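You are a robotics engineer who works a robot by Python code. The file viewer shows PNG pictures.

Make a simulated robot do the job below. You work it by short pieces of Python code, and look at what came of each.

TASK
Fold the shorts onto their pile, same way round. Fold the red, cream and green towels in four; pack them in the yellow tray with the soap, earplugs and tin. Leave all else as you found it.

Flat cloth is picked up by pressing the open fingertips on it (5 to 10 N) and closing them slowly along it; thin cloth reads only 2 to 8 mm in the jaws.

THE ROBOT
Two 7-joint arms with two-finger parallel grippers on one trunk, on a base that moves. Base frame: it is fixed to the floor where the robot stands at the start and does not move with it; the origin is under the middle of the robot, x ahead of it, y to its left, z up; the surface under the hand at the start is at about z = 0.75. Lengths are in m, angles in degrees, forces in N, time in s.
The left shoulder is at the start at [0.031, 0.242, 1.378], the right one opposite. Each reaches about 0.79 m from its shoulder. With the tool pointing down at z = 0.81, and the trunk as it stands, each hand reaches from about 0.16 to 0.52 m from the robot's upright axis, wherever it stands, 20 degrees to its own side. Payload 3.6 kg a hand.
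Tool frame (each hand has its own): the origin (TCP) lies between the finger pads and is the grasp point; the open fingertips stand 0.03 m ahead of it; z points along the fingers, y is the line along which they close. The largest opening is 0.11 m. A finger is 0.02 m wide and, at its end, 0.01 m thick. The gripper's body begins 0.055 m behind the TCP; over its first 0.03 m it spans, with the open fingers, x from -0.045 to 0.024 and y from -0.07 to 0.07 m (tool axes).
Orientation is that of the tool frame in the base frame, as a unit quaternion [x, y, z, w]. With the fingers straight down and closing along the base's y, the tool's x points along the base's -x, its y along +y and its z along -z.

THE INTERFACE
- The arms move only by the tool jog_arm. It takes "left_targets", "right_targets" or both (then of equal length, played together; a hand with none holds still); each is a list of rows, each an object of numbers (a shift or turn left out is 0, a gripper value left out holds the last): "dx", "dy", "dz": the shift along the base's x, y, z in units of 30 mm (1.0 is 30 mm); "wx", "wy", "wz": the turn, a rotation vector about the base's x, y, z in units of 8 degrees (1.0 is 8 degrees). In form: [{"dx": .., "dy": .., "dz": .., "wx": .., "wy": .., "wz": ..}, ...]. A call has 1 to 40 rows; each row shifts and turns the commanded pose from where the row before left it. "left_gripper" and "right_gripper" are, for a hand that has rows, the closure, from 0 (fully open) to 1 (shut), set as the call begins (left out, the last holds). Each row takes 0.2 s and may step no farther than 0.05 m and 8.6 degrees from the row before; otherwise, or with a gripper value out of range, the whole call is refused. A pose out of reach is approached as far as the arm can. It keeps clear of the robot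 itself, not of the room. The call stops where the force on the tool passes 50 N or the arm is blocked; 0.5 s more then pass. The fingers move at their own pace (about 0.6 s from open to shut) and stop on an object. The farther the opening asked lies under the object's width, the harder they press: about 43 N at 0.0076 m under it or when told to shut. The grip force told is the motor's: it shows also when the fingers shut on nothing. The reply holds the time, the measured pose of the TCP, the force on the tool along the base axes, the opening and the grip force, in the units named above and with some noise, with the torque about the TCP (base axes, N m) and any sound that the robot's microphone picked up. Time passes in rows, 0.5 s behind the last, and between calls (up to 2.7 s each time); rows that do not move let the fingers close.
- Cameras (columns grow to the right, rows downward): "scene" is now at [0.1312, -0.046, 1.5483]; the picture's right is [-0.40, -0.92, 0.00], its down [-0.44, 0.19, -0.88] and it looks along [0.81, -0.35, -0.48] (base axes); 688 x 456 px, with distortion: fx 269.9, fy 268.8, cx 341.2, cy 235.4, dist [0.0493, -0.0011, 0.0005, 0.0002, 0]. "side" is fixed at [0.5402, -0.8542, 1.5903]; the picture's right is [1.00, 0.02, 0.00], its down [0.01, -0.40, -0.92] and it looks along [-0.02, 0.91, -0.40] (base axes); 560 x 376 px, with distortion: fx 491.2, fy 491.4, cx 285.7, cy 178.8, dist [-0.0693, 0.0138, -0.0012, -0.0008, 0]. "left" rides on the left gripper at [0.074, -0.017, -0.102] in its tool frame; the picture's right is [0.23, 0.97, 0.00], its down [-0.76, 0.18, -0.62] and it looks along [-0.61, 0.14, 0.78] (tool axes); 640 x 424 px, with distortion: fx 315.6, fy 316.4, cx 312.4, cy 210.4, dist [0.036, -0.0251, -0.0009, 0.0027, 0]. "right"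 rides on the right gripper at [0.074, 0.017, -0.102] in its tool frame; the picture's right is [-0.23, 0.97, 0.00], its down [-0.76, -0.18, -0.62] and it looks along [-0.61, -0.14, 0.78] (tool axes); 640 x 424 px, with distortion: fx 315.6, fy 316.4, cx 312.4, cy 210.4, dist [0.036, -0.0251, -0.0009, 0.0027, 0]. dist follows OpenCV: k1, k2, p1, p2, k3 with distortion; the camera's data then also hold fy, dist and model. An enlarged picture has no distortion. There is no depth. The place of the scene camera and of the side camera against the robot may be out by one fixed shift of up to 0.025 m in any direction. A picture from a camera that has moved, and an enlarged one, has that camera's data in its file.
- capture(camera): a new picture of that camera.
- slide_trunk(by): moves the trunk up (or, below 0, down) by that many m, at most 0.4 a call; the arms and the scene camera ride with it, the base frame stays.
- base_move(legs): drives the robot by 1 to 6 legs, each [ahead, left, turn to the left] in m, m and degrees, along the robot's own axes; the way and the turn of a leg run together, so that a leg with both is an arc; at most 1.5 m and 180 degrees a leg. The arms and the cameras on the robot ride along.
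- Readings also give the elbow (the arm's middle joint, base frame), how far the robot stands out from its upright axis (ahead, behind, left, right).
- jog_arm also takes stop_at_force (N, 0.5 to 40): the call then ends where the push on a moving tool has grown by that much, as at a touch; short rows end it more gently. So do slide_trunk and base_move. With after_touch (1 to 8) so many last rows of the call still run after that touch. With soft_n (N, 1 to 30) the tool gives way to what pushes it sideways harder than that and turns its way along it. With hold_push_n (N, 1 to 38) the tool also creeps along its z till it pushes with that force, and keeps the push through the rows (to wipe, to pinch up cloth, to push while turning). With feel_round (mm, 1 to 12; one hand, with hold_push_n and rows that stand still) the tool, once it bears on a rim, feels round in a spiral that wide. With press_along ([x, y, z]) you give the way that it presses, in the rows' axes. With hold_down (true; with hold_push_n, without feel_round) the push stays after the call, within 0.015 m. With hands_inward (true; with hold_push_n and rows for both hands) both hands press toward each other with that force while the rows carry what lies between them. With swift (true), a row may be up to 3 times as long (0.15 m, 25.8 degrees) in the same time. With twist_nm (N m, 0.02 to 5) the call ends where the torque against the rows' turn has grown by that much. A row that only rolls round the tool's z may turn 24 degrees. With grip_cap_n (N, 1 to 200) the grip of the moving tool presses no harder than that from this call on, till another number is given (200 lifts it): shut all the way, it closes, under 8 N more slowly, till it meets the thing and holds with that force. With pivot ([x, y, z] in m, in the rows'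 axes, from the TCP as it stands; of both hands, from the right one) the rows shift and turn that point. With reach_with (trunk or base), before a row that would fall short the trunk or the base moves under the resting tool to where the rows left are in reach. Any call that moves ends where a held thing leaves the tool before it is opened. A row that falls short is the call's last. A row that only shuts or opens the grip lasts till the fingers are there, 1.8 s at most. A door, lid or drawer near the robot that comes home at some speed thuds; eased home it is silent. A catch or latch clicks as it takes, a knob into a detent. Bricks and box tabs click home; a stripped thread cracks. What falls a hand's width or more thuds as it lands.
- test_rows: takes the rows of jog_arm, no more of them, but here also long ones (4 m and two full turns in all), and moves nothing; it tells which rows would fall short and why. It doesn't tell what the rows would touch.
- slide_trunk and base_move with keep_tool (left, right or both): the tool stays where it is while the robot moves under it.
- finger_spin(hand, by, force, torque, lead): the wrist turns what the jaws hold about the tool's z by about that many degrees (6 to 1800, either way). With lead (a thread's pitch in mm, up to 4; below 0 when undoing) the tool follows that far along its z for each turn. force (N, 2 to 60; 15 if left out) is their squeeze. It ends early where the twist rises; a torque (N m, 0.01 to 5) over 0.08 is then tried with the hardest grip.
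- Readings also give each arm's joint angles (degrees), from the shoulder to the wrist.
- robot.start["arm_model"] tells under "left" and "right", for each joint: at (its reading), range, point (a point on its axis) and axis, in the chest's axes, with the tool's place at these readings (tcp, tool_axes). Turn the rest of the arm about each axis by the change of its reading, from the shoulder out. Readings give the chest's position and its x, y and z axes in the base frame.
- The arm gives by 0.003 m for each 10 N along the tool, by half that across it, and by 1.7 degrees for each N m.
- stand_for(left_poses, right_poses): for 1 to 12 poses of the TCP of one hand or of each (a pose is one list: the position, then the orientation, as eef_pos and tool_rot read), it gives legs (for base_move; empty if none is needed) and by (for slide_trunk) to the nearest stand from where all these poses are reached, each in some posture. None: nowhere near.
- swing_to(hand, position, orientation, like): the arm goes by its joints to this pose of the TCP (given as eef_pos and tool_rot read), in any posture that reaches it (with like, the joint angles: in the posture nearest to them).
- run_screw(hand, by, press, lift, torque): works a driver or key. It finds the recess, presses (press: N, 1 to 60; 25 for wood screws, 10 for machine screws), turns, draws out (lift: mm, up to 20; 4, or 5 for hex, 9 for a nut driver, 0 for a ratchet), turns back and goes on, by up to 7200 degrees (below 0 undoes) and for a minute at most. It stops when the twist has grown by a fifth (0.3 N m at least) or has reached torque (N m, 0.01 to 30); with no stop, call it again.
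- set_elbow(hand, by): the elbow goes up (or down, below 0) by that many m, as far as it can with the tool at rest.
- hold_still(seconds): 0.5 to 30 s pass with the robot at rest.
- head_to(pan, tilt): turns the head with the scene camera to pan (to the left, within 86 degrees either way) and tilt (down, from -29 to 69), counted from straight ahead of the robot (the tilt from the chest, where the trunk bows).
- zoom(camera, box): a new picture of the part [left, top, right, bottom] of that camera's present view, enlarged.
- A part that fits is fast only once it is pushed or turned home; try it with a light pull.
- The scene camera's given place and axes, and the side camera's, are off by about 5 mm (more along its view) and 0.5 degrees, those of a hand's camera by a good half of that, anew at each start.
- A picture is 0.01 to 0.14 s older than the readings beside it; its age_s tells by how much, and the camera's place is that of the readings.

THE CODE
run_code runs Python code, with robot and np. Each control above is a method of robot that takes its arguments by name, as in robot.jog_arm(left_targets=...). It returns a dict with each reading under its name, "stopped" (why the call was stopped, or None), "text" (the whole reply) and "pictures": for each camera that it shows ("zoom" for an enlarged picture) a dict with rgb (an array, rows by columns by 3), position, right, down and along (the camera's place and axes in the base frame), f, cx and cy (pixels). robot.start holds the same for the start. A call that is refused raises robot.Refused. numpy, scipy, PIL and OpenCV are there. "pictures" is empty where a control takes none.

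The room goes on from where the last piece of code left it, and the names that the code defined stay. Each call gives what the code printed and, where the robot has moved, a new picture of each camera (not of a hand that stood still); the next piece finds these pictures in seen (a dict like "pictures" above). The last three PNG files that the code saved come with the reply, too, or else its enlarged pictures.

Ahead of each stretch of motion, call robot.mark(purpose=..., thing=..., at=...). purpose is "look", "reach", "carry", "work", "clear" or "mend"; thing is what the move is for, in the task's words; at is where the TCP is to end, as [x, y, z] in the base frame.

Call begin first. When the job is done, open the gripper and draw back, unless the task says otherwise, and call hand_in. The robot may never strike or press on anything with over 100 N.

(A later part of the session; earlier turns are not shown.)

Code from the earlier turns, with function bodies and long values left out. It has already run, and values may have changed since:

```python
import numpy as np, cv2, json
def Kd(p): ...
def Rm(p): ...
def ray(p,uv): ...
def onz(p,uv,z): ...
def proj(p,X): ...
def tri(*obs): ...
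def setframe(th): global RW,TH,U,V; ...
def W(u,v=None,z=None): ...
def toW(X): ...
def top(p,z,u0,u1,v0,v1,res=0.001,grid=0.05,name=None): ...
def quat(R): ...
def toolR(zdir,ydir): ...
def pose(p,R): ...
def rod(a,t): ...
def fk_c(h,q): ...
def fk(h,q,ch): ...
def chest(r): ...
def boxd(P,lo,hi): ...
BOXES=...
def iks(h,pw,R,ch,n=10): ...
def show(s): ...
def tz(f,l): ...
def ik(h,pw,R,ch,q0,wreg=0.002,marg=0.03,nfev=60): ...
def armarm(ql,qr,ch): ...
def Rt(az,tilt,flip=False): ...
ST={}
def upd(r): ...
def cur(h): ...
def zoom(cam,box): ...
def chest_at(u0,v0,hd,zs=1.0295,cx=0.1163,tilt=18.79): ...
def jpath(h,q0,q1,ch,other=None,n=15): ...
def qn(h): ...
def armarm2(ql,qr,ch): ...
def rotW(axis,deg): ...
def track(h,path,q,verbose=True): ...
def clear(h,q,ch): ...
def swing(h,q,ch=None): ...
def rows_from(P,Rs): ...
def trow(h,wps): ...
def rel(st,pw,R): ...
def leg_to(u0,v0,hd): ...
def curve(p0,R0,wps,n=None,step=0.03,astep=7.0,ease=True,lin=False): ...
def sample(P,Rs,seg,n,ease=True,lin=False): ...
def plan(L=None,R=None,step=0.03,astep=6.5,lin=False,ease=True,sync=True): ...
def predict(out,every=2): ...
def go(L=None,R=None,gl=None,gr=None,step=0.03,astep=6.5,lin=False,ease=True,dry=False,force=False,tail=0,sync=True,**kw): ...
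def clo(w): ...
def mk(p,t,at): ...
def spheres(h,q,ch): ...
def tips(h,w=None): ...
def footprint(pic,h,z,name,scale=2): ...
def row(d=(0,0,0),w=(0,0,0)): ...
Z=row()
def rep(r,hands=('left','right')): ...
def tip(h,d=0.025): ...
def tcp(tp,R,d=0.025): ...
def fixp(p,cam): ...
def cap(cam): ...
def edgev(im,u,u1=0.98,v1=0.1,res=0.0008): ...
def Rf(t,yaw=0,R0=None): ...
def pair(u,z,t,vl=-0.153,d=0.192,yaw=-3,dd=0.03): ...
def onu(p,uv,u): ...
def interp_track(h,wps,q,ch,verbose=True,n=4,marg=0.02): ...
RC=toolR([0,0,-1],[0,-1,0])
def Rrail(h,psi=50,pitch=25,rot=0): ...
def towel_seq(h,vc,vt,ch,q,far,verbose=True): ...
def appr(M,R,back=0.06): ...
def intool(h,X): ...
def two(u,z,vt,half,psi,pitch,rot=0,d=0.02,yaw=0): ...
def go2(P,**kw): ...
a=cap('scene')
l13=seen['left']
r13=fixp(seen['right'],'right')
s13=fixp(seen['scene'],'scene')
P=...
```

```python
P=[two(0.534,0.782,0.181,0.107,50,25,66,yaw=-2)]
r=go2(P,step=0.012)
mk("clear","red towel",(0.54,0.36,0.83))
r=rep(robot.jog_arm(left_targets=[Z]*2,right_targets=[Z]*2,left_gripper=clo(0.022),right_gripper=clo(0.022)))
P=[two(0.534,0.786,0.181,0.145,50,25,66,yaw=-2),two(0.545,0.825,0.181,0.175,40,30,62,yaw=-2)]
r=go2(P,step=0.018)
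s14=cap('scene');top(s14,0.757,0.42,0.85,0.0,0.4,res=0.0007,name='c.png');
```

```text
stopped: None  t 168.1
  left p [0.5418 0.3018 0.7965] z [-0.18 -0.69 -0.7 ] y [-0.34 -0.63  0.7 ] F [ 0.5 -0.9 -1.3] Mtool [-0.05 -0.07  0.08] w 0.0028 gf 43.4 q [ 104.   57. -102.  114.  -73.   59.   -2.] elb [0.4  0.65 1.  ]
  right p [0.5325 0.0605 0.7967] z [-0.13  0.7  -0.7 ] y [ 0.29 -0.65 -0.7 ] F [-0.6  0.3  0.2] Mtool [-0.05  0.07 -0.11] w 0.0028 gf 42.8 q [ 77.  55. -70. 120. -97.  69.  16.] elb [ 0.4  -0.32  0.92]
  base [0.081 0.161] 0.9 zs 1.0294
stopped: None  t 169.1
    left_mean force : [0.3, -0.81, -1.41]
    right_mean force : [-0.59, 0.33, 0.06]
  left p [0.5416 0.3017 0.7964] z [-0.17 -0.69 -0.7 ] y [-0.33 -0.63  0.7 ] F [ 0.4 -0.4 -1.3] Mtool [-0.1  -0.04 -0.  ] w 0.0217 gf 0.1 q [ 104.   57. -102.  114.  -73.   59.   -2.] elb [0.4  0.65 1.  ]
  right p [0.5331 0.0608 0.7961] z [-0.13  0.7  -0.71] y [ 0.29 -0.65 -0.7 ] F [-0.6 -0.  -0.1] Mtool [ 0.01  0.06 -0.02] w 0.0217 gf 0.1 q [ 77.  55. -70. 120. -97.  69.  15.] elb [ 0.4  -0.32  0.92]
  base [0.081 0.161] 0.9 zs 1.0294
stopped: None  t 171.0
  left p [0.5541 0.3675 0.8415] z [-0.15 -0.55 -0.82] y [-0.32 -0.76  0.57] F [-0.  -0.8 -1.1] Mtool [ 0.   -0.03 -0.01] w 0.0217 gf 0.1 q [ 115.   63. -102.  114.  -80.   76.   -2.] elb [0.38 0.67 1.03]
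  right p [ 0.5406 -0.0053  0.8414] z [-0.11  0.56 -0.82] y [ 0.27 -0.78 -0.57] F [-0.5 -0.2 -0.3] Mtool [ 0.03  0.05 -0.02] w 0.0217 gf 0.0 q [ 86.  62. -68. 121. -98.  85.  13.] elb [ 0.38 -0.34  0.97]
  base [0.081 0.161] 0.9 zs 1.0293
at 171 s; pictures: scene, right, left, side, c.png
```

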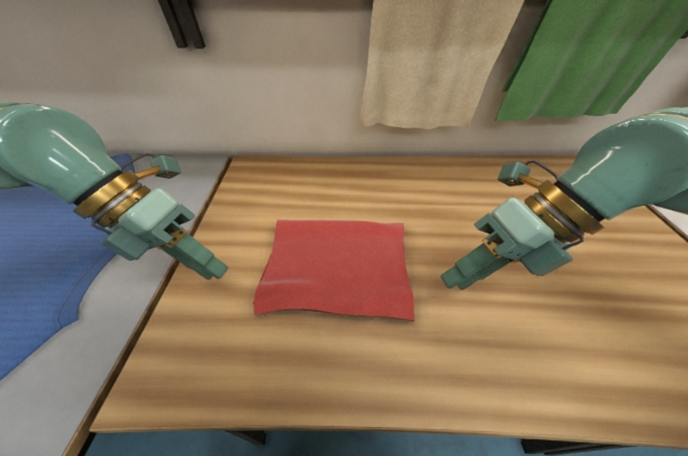

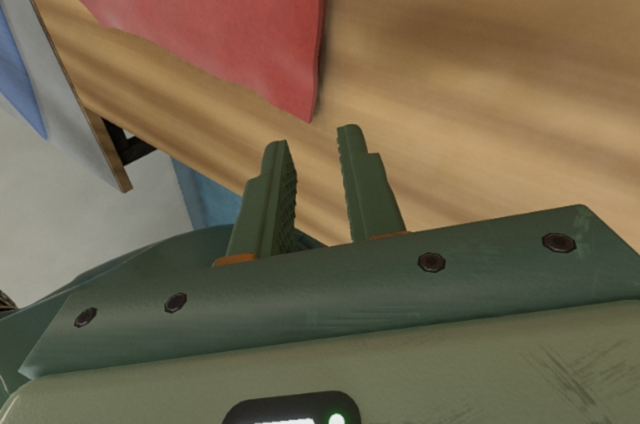

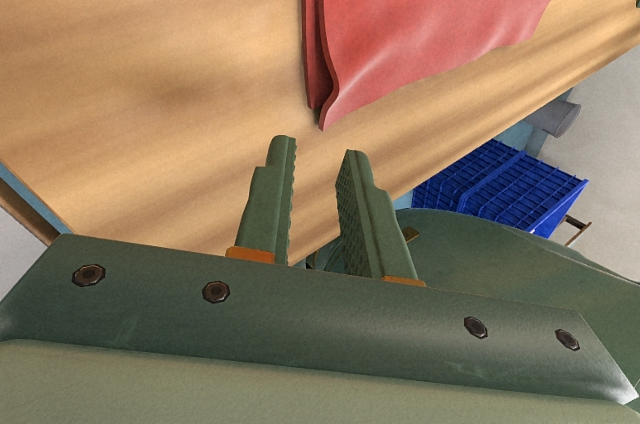

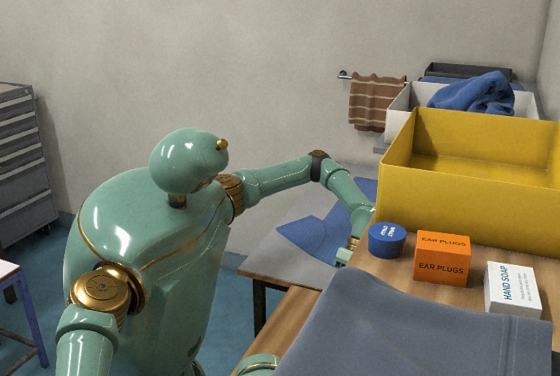

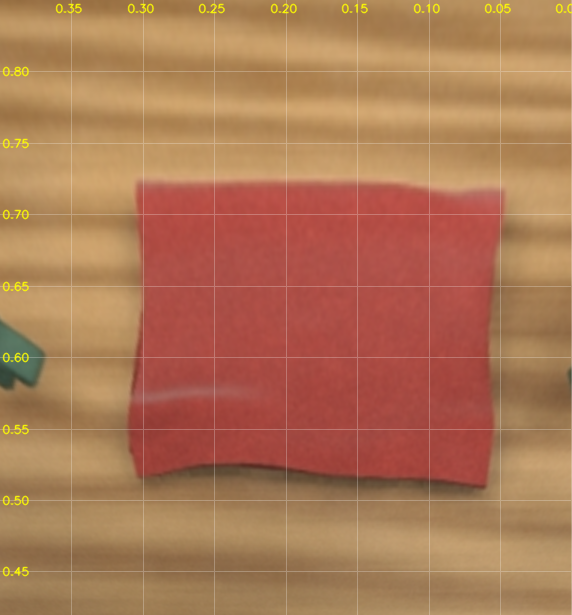

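```python
def pinchposes(un,uf,vn,vf,z,lean=15):
    yaw=np.degrees(np.arctan2(vf-vn,uf-un));Y=rotW([0,0,1],yaw)
    Rl=Y@RC;Rr=Y@rotW([0,1,0],-lean)@RC
    return (tcp((uf,vf,z),Rl,0.03),Rl),(tcp((un,vn,z+0.0025),Rr,0.03),Rr)
def rigid(P,yaw,mid,tilt=0):
    "turn a pair of poses about their fingertips' midpoint and move that to mid"
    T=[p+0.03*toW(R[:,2]) for p,R in P];m=(T[0]+T[1])/2;M=rotW([0,1,0],-tilt)@rotW([0,0,1],yaw)
    return [(tcp(np.array(mid)+toW(M@W(t-m)),M@R,0.03),M@R) for t,(p,R) in zip(T,P)]
PP=pinchposes(0.548,0.703,0.183,0.177,0.767)
up=[(p+[0,s*0.03,0.04],R) for (p,R),s in zip(PP,(1,-1))]
mid0=np.array([0.6255,0.18,0.767])
seq=[up,PP,rigid(PP,0,mid0+[-0.015,0,0.075]),rigid(PP,45,(0.575,0.19,0.865)),rigid(PP,80,(0.535,0.19,0.92),5),rigid(PP,92,(0.525,0.19,1.02),10)]
go2(seq[:2],dry=True);go2(seq,dry=True,astep=8,step=0.04)
```

```text
11 rows; every row is in reach
({'l_gshelf': 0.026, 'arms': 0.038}, {'left': array([ 109.,    4.,  -99.,   62., -116.,   99.,   25.]), 'right': array([ 109.,   10.,  -98.,  113., -140.,  105.,   74.])})
24 rows; every row is in reach
({'l_shelf': 0.017, 'l_gshelf': 0.03, 'arms': 0.026}, {'left': array([ 131.,   30.,  -73.,  114., -120.,  135.,  128.]), 'right': array([138.,  34., -81., 117., -98., 103., -35.])})
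at 171 s; pictures: scene, side
```

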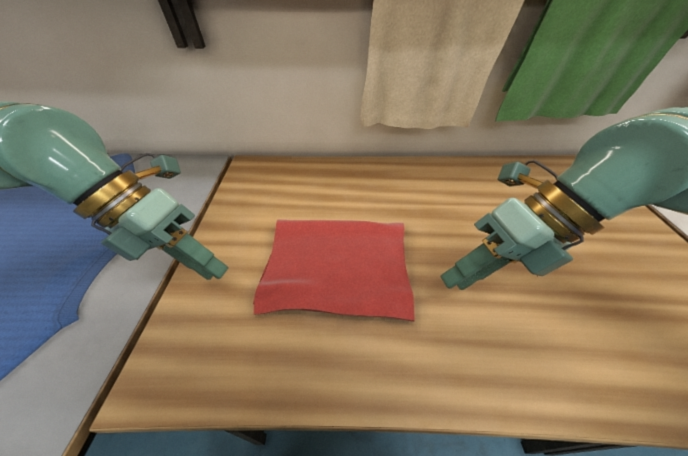

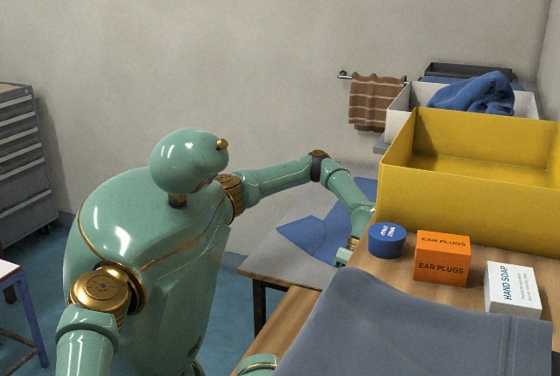

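```python
PP=pinchposes(0.548,0.703,0.179,0.177,0.767)
up=[(p+[0,s*0.03,0.04],R) for (p,R),s in zip(PP,(1,-1))]
mk("reach","red towel",PP[0][0])
r=go2([up,PP],gl=clo(0.085),gr=clo(0.085))
r=rep(robot.jog_arm(left_targets=[row((0,0,-0.005))]*2+[Z]*4,right_targets=[row((0,0,-0.005))]*2+[Z]*4,hold_push_n=7,press_along=[0,0,-1]))
```

```text
stopped: None  t 173.6
  left p [0.7027 0.1765 0.7971] z [ 0.  0. -1.] y [-0.02 -1.   -0.  ] F [ 0.2 -0.   0.3] Mtool [ 0.01 -0.02 -0.01] w 0.0849 gf 0.1 q [ 118.    2. -114.   63.  -96.   88.   29.] elb [0.52 0.39 1.06]
  right p [0.5402 0.1785 0.7988] z [ 0.26 -0.   -0.97] y [-0.01 -1.    0.  ] F [-0.   0.6 -0.7] Mtool [-0.07  0.01 -0.03] w 0.0849 gf 0.1 q [ 105.   11.  -94.  114. -146.  111.   68.] elb [ 0.53 -0.11  1.  ]
  base [0.081 0.161] 0.9 zs 1.0289
stopped: None  t 175.1
    left_mean force : [0.19, 0.15, 5.96]
    right_mean force : [-0.73, -0.28, 7.59]
  left p [0.7027 0.1763 0.7867] z [ 0.  0. -1.] y [-0.02 -1.   -0.  ] F [0.  0.2 6.2] Mtool [ 0.06 -0.07  0.01] w 0.0846 gf 0.1 q [ 116.    1. -114.   62.  -97.   87.   29.] elb [0.52 0.39 1.05]
  right p [0.5398 0.1786 0.7853] z [ 0.26 -0.01 -0.97] y [-0.01 -1.    0.  ] F [-0.6 -0.2  7.3] Mtool [-0.21  0.04 -0.04] w 0.0849 gf 0.0 q [ 103.   11.  -95.  113. -148.  110.   68.] elb [ 0.53 -0.11  0.99]
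  base [0.081 0.161] 0.9 zs 1.0292
at 175 s; pictures: scene, right, left, side
```

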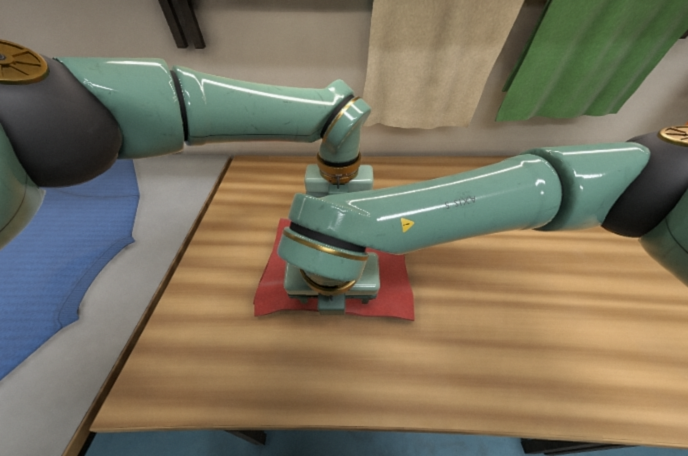

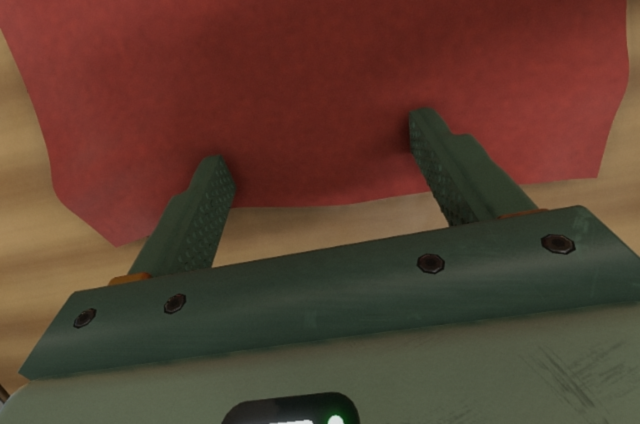

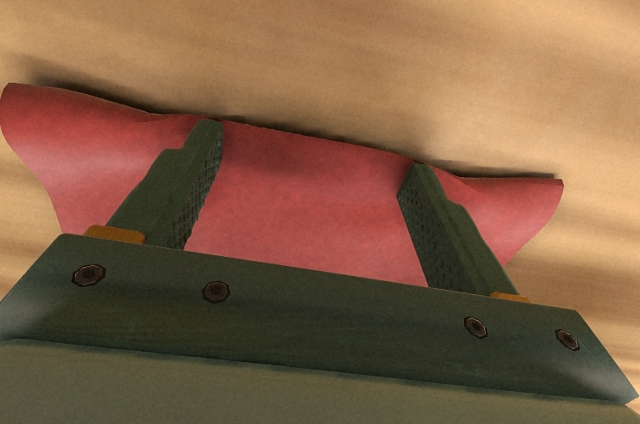

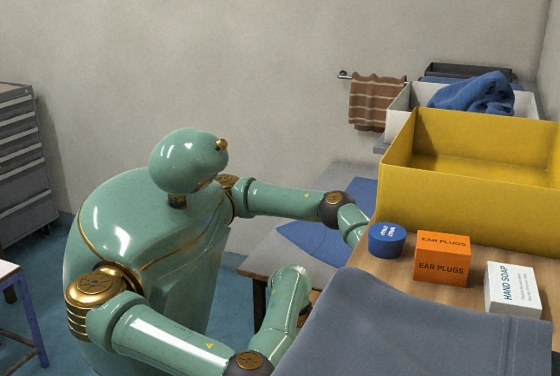

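```python
l15=seen['left'];r15=fixp(seen['right'],'right')
print(toW(onz(l15,(5,87),0.76)),toW(onz(l15,(562,181),0.76)),toW(onz(r15,(116,245),0.756)),toW(onz(r15,(598,177),0.756)))
def level(h,gain=3.3):
    "small turn about the tool's x that evens the two fingers' load"
    R=cur(h)[1];m=(np.array(ST[h+'_moment'])@R)[0];return row((0,0,0),toW(R[:,0])*np.clip(m*gain,-1.2,1.2))
r=rep(robot.jog_arm(left_targets=[level('left')]+[Z]*4,right_targets=[level('right')]+[Z]*4,hold_push_n=7,press_along=[0,0,-1],left_gripper=clo(0.04),right_gripper=clo(0.04),grip_cap_n=40))
r=rep(robot.jog_arm(left_targets=[Z]*5,right_targets=[Z]*5,hold_push_n=7,press_along=[0,0,-1],left_gripper=1,right_gripper=1,grip_cap_n=40))
```

```text
[0.7115 0.3031 0.76  ] [0.7173 0.0561 0.76  ] [0.5205 0.299  0.756 ] [0.5074 0.0525 0.756 ]
stopped: None  t 176.4
    left_mean force : [0.13, -0.09, 6.98]
    right_mean force : [0.47, 0.65, 6.76]
  left p [0.7027 0.1761 0.7866] z [-0. -0. -1.] y [-0.02 -1.    0.  ] F [0.  0.4 6.9] Mtool [ 0.05 -0.11 -0.  ] w 0.0381 gf 1.3 q [ 116.    1. -114.   62.  -97.   87.   29.] elb [0.52 0.39 1.05]
  right p [0.5397 0.1787 0.7854] z [ 0.26 -0.01 -0.96] y [-0.02 -1.    0.01] F [0.9 0.5 6.5] Mtool [-0.08  0.02 -0.02] w 0.0394 gf 1.5 q [ 103.   11.  -95.  113. -148.  110.   69.] elb [ 0.53 -0.1   0.99]
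  base [0.081 0.161] 0.9 zs 1.0292
stopped: None  t 178.4
    left_mean force : [-1.13, -1.23, 7.0]
    right_mean force : [1.3, -0.96, 7.25]
  left p [0.7027 0.1759 0.7868] z [-0.    0.01 -1.  ] y [-0.02 -1.   -0.01] F [-0.5 -1.7  6.9] Mtool [ 0.06 -0.07 -0.05] w 0.0084 gf 41.8 q [ 116.    1. -114.   62.  -97.   87.   29.] elb [0.52 0.39 1.05]
  right p [0.5402 0.1786 0.7854] z [ 0.26 -0.02 -0.97] y [-0.02 -1.    0.01] F [ 2.  -0.5  7.4] Mtool [ 0.01  0.02 -0.03] w 0.0081 gf 28.3 q [ 104.   11.  -95.  113. -147.  111.   69.] elb [ 0.53 -0.1   0.99]
  base [0.081 0.161] 0.9 zs 1.0292
at 178 s; pictures: scene, right, left, side
```

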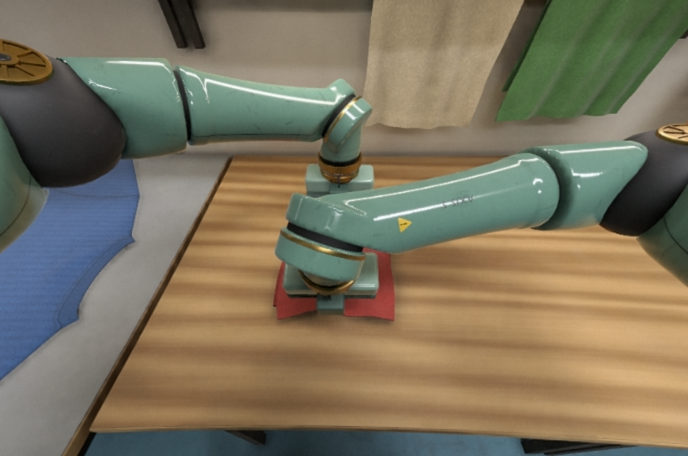

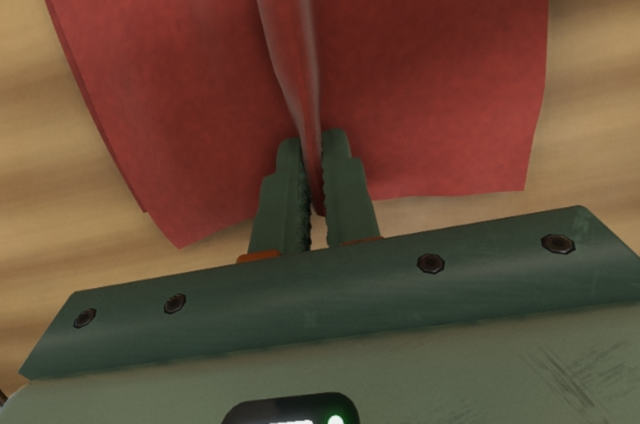

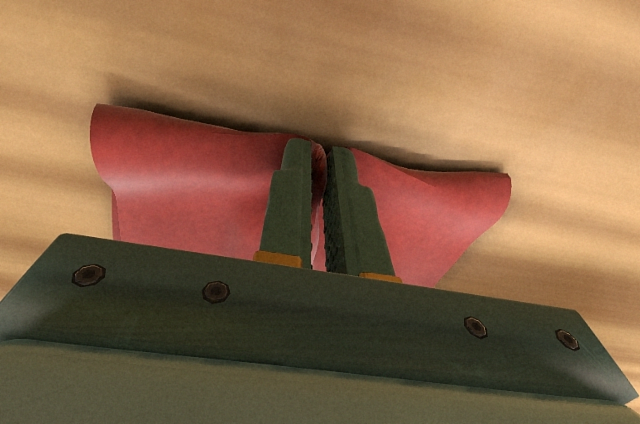

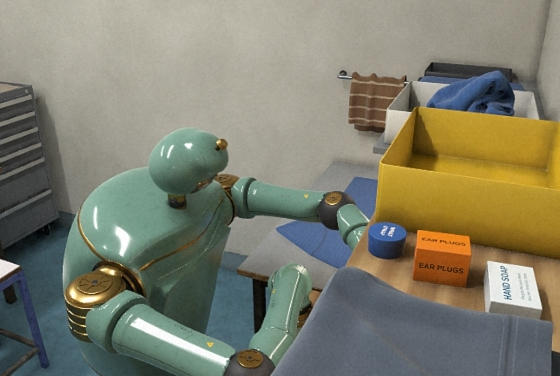

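```python
def held(slack=0.003):
    P=[cur('left'),cur('right')];T=[p+0.03*toW(R[:,2]) for p,R in P];d=(T[0]-T[1]);d/=np.linalg.norm(d)
    return [(P[0][0]-d*slack/2,P[0][1]),(P[1][0]+d*slack/2,P[1][1])],(T[0]+T[1])/2,np.degrees(np.arctan2(d[1],d[0]))
PH,mid0,az=held();print(mid0,az)
mk("carry","red towel",(0.81,0.34,1.265))
seq=[rigid(PH,0,mid0+[-0.015,0,0.075]),rigid(PH,45,(0.572,0.19,0.855)),rigid(PH,80,(0.535,0.19,0.915),5),rigid(PH,90-az,(0.525,0.19,1.025),10)]
r=go2(seq,astep=7)
```

```text
[0.6253 0.1771 0.7566] -0.6937502280155134
stopped: None  t 183.0
  left p [0.5201 0.2658 1.0521] z [ 0.17  0.   -0.99] y [ 0.99 -0.01  0.17] F [ 0.3 -0.4  0.1] Mtool [0.09 0.05 0.18] w 0.0071 gf 35.7 q [153.  31. -97. 114. -93. 108. 134.] elb [0.41 0.55 1.22]
  right p [0.52   0.1067 1.051 ] z [ 0.18  0.25 -0.95] y [ 0.98 -0.    0.19] F [-0.5  0.5 -0.7] Mtool [-0.04 -0.04  0.1 ] w 0.0077 gf 26.1 q [ 135.   33.  -76.  117. -102.  107.  -35.] elb [ 0.47 -0.22  1.15]
  base [0.081 0.161] 0.9 zs 1.0293
at 183 s; pictures: scene, right, left, side
```

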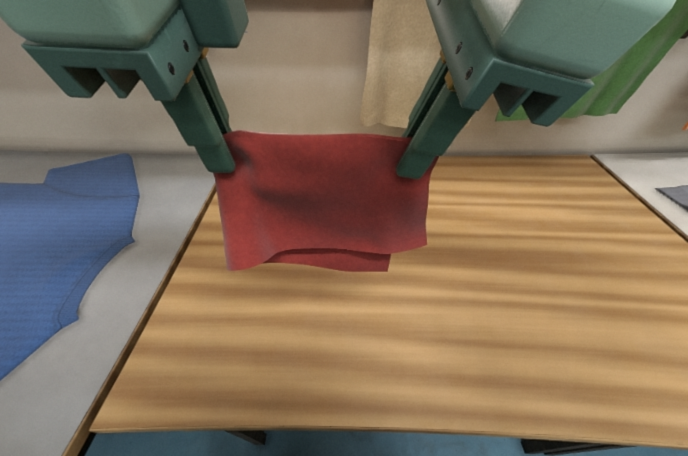

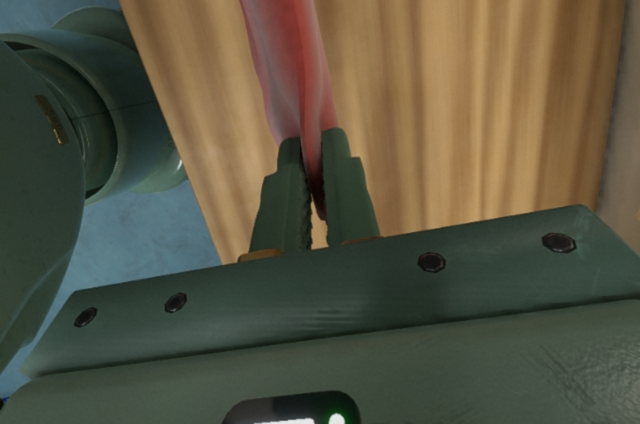

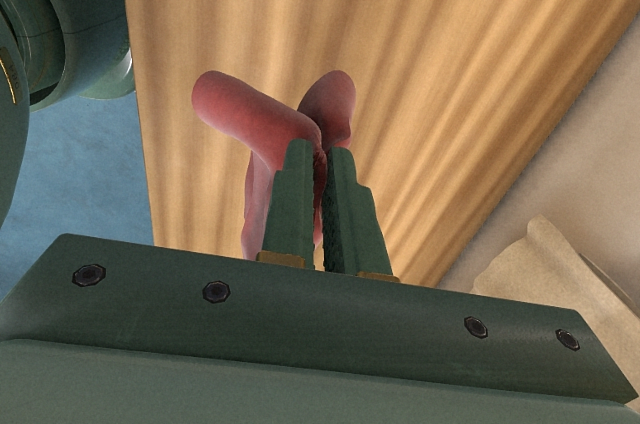

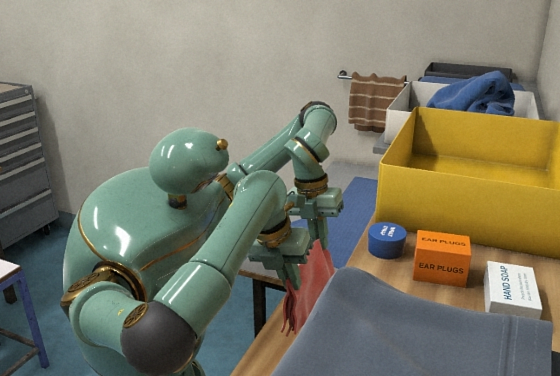

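```python
r=rep(robot.slide_trunk(by=0.39))
zz=zoom('side',[150,30,390,250])
PH,mid0,az=held(0);print(mid0,az)
```

```text
stopped: None  t 191.8
  left p [0.5206 0.267  1.4414] z [ 0.17 -0.   -0.98] y [ 0.98 -0.    0.17] F [ 0.3 -0.4 -0.3] Mtool [0.09 0.07 0.16] w 0.0071 gf 36.9 q [ 127.   25. -100.   92. -102.  110.  118.] elb [0.34 0.51 1.59]
  right p [0.5204 0.1068 1.4404] z [ 0.18  0.26 -0.95] y [ 0.98 -0.    0.18] F [-0.3  0.2 -0.7] Mtool [-0.02 -0.01  0.1 ] w 0.0077 gf 26.9 q [ 118.   28.  -88.   95. -101.  102.  -52.] elb [ 0.37 -0.2   1.55]
  base [0.081 0.161] 0.9 zs 1.4191
[0.5258 0.1907 1.4119] 89.96775228998901
at 192 s; pictures: scene, right, left, side, 283_zoom.png
```

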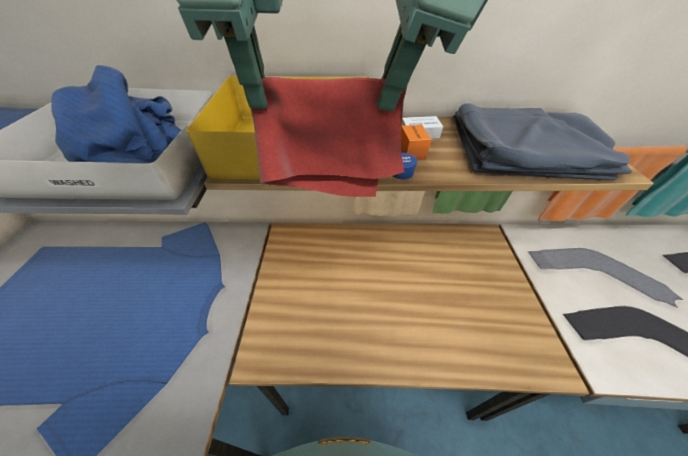

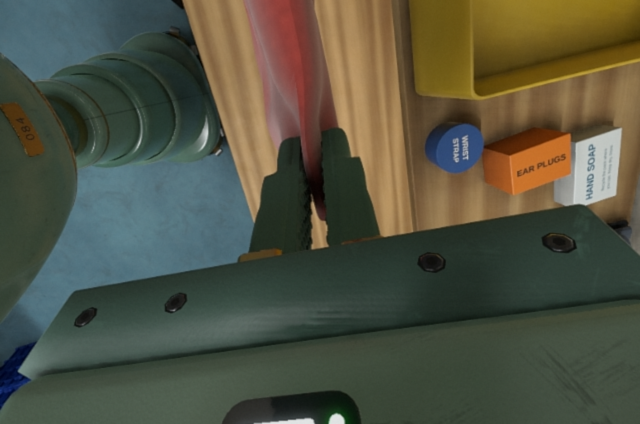

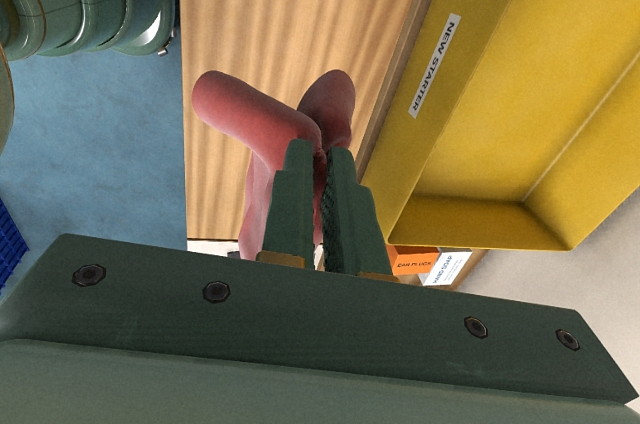

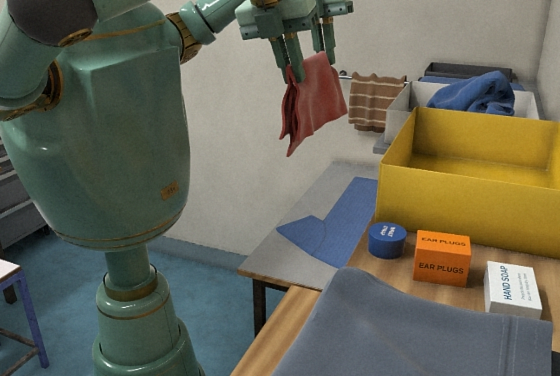

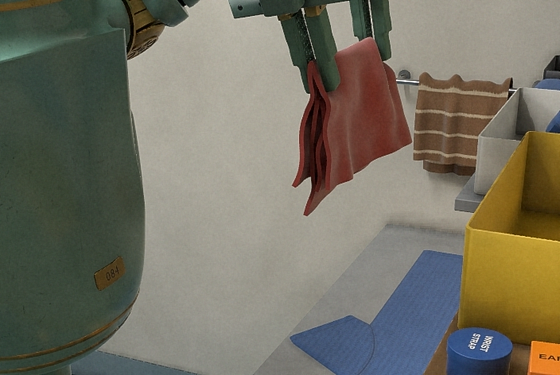

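```python
r=rep(robot.base_move(legs=[leg_to(0.165,0.165,5)]))
PH,mid0,az=held(0);print(mid0,az)
t0=np.degrees(np.arcsin(toW(PH[0][1][:,2])[0]));print(t0)
def tray_path(PH,az,t0,dz=0,vm=0.265,du=0):
    y=90-az
    A=[rigid(PH,y,(0.66,0.5*(vm+mid0[1]),1.44),18-t0),rigid(PH,y,(0.80,vm,1.425),32-t0),rigid(PH,y,(0.885+du,vm,1.36+dz),46-t0),rigid(PH,y,(0.90+du,vm,1.315+dz),48-t0)]
    B=[rigid(PH,y,(0.895+du,vm,1.29+dz),48-t0),rigid(PH,y,(0.872+du,vm,1.262+dz),43-t0),rigid(PH,y,(0.838+du,vm,1.236+dz),36-t0)]
    return A,B
A,B=tray_path(PH,az,t0)
go2(A+B,dry=True)
def bodyclear(P):
    "clearance of gripper box, wrist ring and camera to the tray walls"
    out=[]
    for (p,R),h in zip(P,('left','right')):
        g=np.array([[x,y,z] for x in np.linspace(-.045,.024,4) for y in np.linspace(-.07,.07,8) for z in np.linspace(-.115,-.055,4)]);G=p+(g@R.T)@RW
        s=-1 if h=='left' else 1;c=p+toW(R@np.array([0.085,s*0.02,-0.115]));w=np.array([p+toW(R[:,2])*k for k in(-0.13,-0.16,-0.19)])
        out.append({k:(round(float(boxd(G,*BOXES[k]).min()),3),round(float(boxd(c[None],*BOXES[k]).min()-0.027),3),round(float(boxd(w,*BOXES[k]).min()-0.052),3)) for k in('tray','trayL' if h=='left' else 'trayR')})
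    return out
for P in B: print(bodyclear(P))
```

```text
stopped: None  t 195.0
  left p [0.5939 0.3033 1.4422] z [ 0.17  0.01 -0.99] y [0.98 0.07 0.17] F [ 0.  -0.9  0. ] Mtool [0.02 0.12 0.18] w 0.0071 gf 36.6 q [ 127.   25. -100.   92. -102.  111.  118.] elb [0.4  0.54 1.59]
  right p [0.6048 0.1437 1.441 ] z [ 0.16  0.27 -0.95] y [0.98 0.07 0.18] F [-0.8  0.  -0.7] Mtool [-0.1   0.02  0.1 ] w 0.0077 gf 26.4 q [ 118.   28.  -88.   95. -101.  102.  -52.] elb [ 0.48 -0.17  1.55]
  base [0.161 0.165] 5.1 zs 1.4193
[0.6043 0.2277 1.4126] 93.98221414273749
9.81618420141049
17 rows; every row is in reach
({'l_tray': 0.036, 'l_trayL': 0.017, 'l_gshelf': 0.03, 'r_tray': 0.039, 'r_trayR': 0.011, 'arms': 0.034}, {'left': array([  98.,   16., -105.,   61., -122.,   65.,  121.]), 'right': array([  94.,   13.,  -98.,   63., -126.,   61.,  -47.])})
[{'tray': (0.077, 0.098, 0.09), 'trayL': (0.083, 0.048, 0.092)}, {'tray': (0.075, 0.133, 0.088), 'trayR': (0.012, 0.143, 0.049)}]
[{'tray': (0.054, 0.075, 0.068), 'trayL': (0.083, 0.032, 0.081)}, {'tray': (0.052, 0.111, 0.067), 'trayR': (0.007, 0.132, 0.033)}]
[{'tray': (0.027, 0.05, 0.045), 'trayL': (0.083, 0.02, 0.073)}, {'tray': (0.025, 0.088, 0.043), 'trayR': (0.003, 0.123, 0.022)}]
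at 195 s; pictures: scene, right, left, side
```

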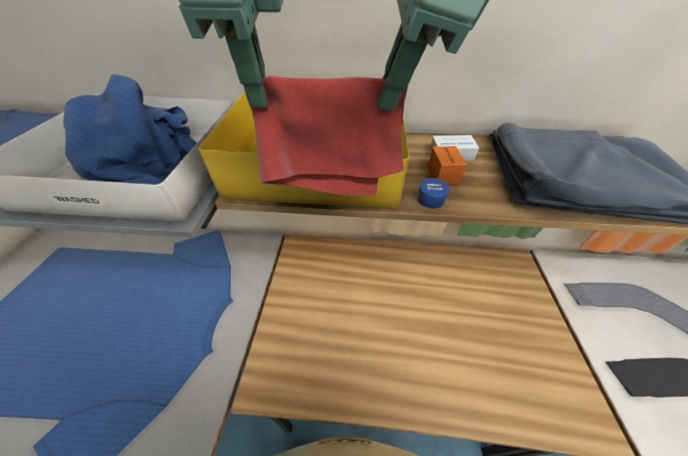

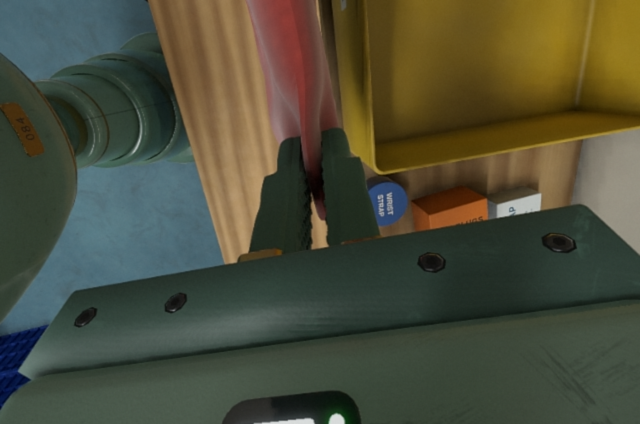

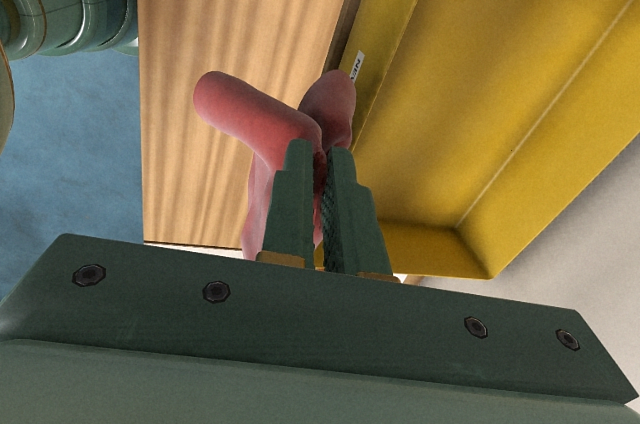

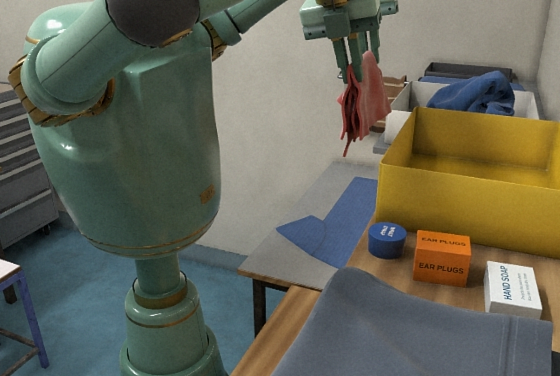

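```python
r16=fixp(seen['right'],'right');l16=seen['left']
print('rim corner by right cam',toW(onz(r16,(378,173),1.298)),'far right rim by left cam',toW(onz(l16,(494,278),1.298)),'far right floor',toW(onz(l16,(456,229),1.197)),toW(onz(r16,(577,110),1.197)))
A,B=tray_path(PH,az,t0,vm=0.285)
print(bodyclear(B[-1]))
r=go2(A,step=0.025)
```

```text
rim corner by right cam [0.676  0.0983 1.298 ] far right rim by left cam [0.9644 0.1018 1.298 ] far right floor [0.9578 0.104  1.197 ] [0.9559 0.0972 1.197 ]
[{'tray': (0.027, 0.05, 0.045), 'trayL': (0.063, 0.015, 0.057)}, {'tray': (0.025, 0.088, 0.043), 'trayR': (0.023, 0.141, 0.035)}]
stopped: None  t 202.6
  left p [0.878  0.3611 1.3344] z [ 0.74  0.   -0.67] y [0.67 0.   0.74] F [ 0.7 -0.5 -0.7] Mtool [0.18 0.08 0.01] w 0.0068 gf 35.6 q [  99.   12.  -99.   47. -123.   58.  114.] elb [0.47 0.47 1.46]
  right p [0.8783 0.2014 1.3329] z [ 0.73  0.26 -0.64] y [0.66 0.   0.75] F [-1.2  0.3  0.2] Mtool [ 0.1  -0.04  0.01] w 0.0077 gf 25.7 q [  97.    4.  -96.   45. -125.   55.  -54.] elb [ 0.52 -0.04  1.45]
  base [0.161 0.165] 5.1 zs 1.4192
at 203 s; pictures: scene, right, left, side
```

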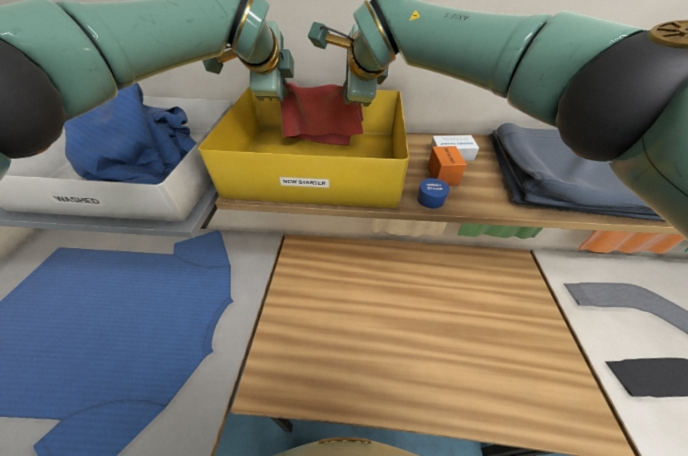

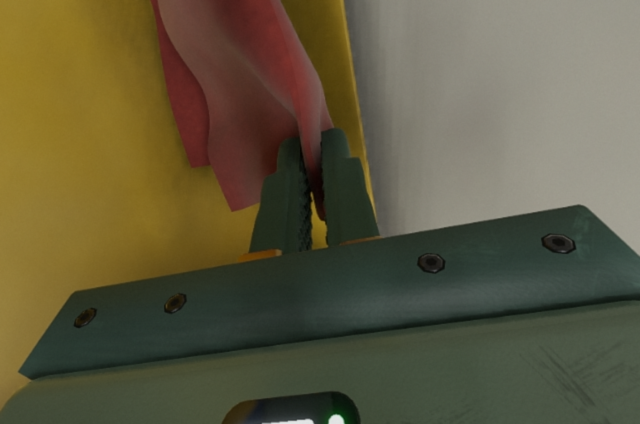

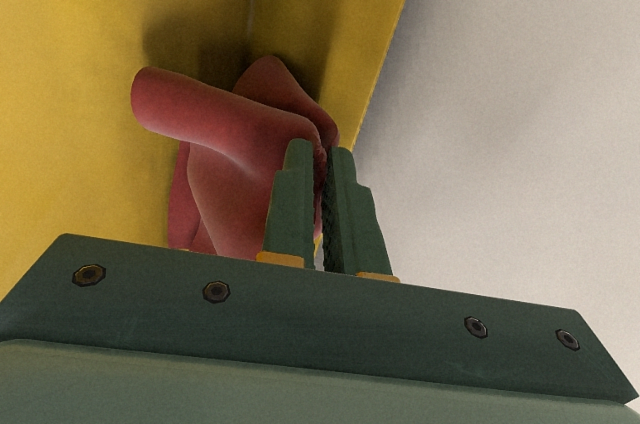

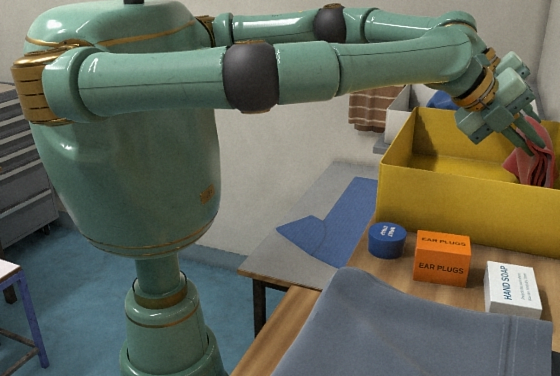

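```python
l17=seen['left'];r17=fixp(seen['right'],'right');s17=fixp(seen['scene'],'scene')
zz=fixp(zoom('scene',[250,70,400,170]),'scene')
print('near half left end',toW(tri((l17,(140,70)),(s17,(284,137)))[0]),'right end',toW(tri((r17,(232,210)),(s17,(362,135)))[0]),toW(tri((r17,(190,167)),(s17,(348,146)))[0]))
print('far half left end at z1.22',toW(onz(l17,(270,56),1.22)))
```

```text
near half left end [0.8662 0.3688 1.2202] right end [0.8901 0.1763 1.2267] [0.8854 0.2086 1.1975]
far half left end at z1.22 [0.9532 0.3757 1.22  ]
at 203 s; pictures: 291_zoom.png
```

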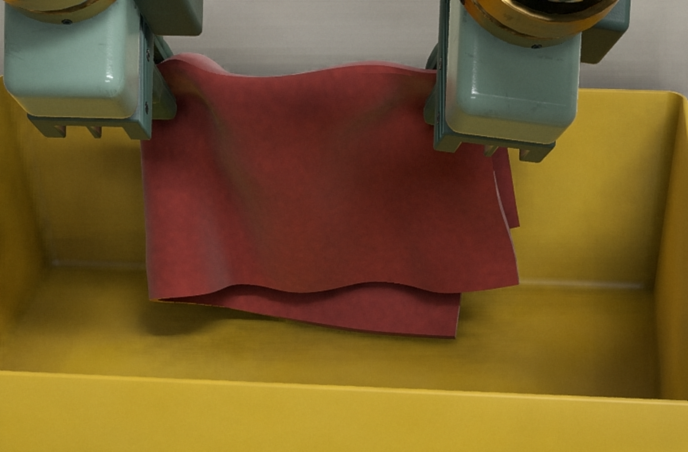

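```python
BOXES['tray']=((0.668,0.095,1.19),(0.678,0.455,1.30))
y=90-az
r=go2([rigid(PH,y,(0.912,0.285,1.31),48-t0),rigid(PH,y,(0.913,0.285,1.288),48-t0)],step=0.008)
zz=fixp(zoom('scene',[250,70,400,170]),'scene')
```

```text
stopped: None  t 204.8
  left p [0.8898 0.3611 1.3081] z [ 0.75 -0.   -0.66] y [ 0.66 -0.01  0.75] F [ 0.5 -0.5 -0.7] Mtool [ 0.16  0.07 -0.01] w 0.0068 gf 36.1 q [  95.   10.  -98.   42. -123.   54.  113.] elb [0.47 0.46 1.44]
  right p [0.8914 0.2008 1.3083] z [ 0.73  0.26 -0.64] y [0.66 0.   0.75] F [-0.7  0.7 -0.2] Mtool [ 0.09 -0.07  0.  ] w 0.0077 gf 25.7 q [  94.    0.  -95.   37. -123.   51.  -58.] elb [ 0.52 -0.02  1.43]
  base [0.161 0.165] 5.1 zs 1.4192
at 205 s; pictures: scene, right, left, side, 294_zoom.png
```

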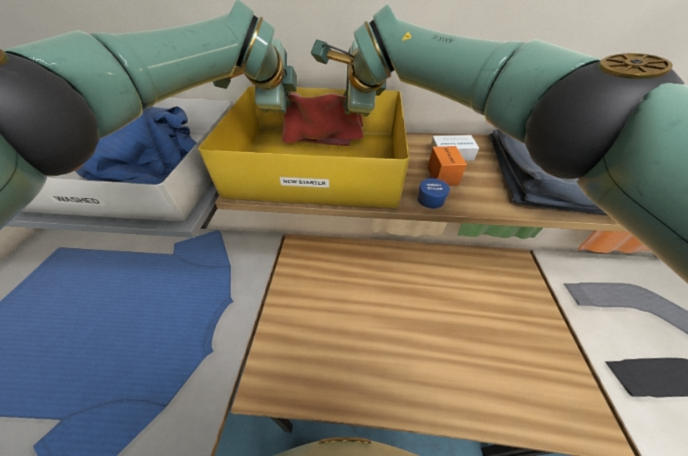

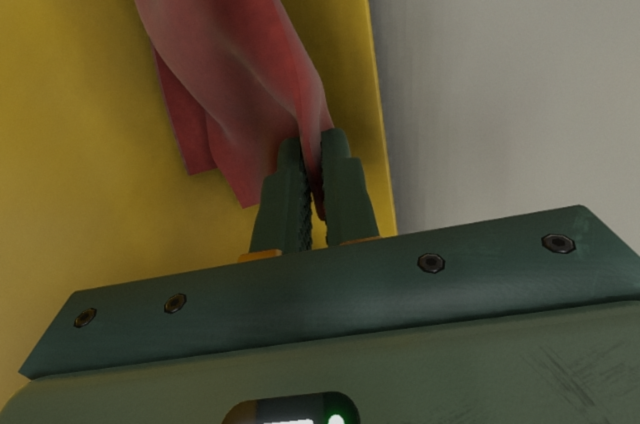

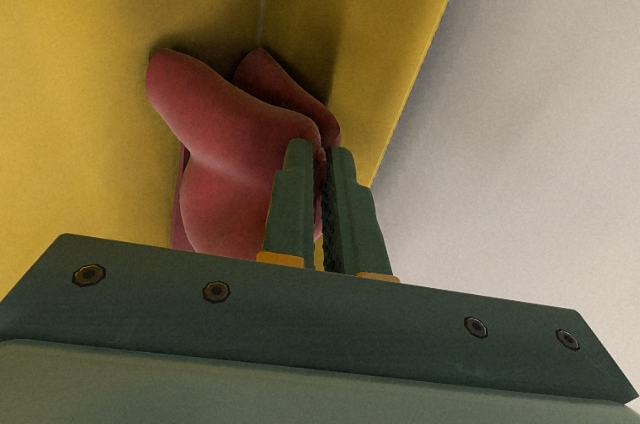

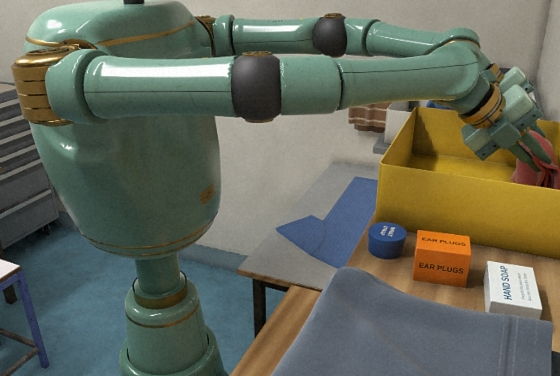

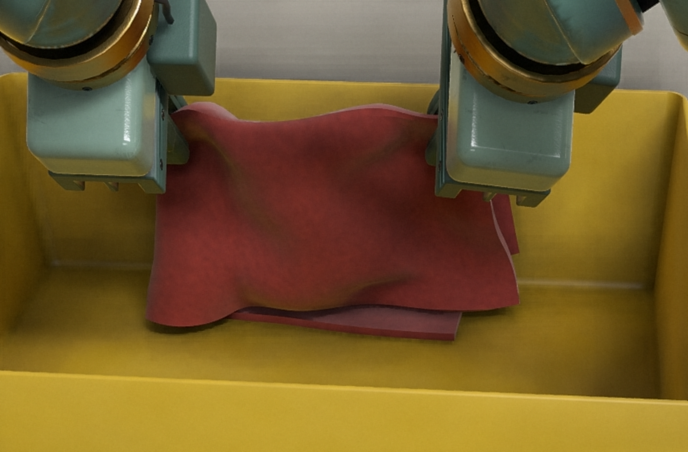

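```python
B=[rigid(PH,y,(0.918,0.285,1.316),49-t0),rigid(PH,y,(0.89,0.285,1.303),46-t0),rigid(PH,y,(0.852,0.285,1.275),37-t0),rigid(PH,y,(0.825,0.285,1.252),28-t0)]
print([bodyclear(P) for P in B[2:]])
r=go2(B,step=0.012)
zz=fixp(zoom('scene',[250,70,400,170]),'scene')
```

```text
[[{'tray': (0.054, 0.079, 0.077), 'trayL': (0.063, 0.052, 0.083)}, {'tray': (0.052, 0.119, 0.073), 'trayR': (0.033, 0.161, 0.064)}], [{'tray': (0.038, 0.067, 0.066), 'trayL': (0.063, 0.044, 0.075)}, {'tray': (0.036, 0.108, 0.062), 'trayR': (0.031, 0.154, 0.056)}]]
stopped: None  t 208.0
  left p [0.8118 0.3616 1.2796] z [ 0.47 -0.01 -0.88] y [0.88 0.   0.47] F [ 0.1 -0.7  0.1] Mtool [-0.14  0.09  0.01] w 0.0068 gf 35.3 q [  99.   17. -101.   56. -116.   75.  107.] elb [0.47 0.5  1.46]
  right p [0.8118 0.201  1.2772] z [ 0.47  0.25 -0.85] y [0.88 0.   0.48] F [-0.7  0.8 -0.3] Mtool [-0.17 -0.09 -0.06] w 0.0074 gf 24.5 q [  96.    7.  -97.   54. -116.   69.  -57.] elb [ 0.52 -0.06  1.44]
  base [0.161 0.165] 5.1 zs 1.4192
at 208 s; pictures: scene, right, left, side, 298_zoom.png
```

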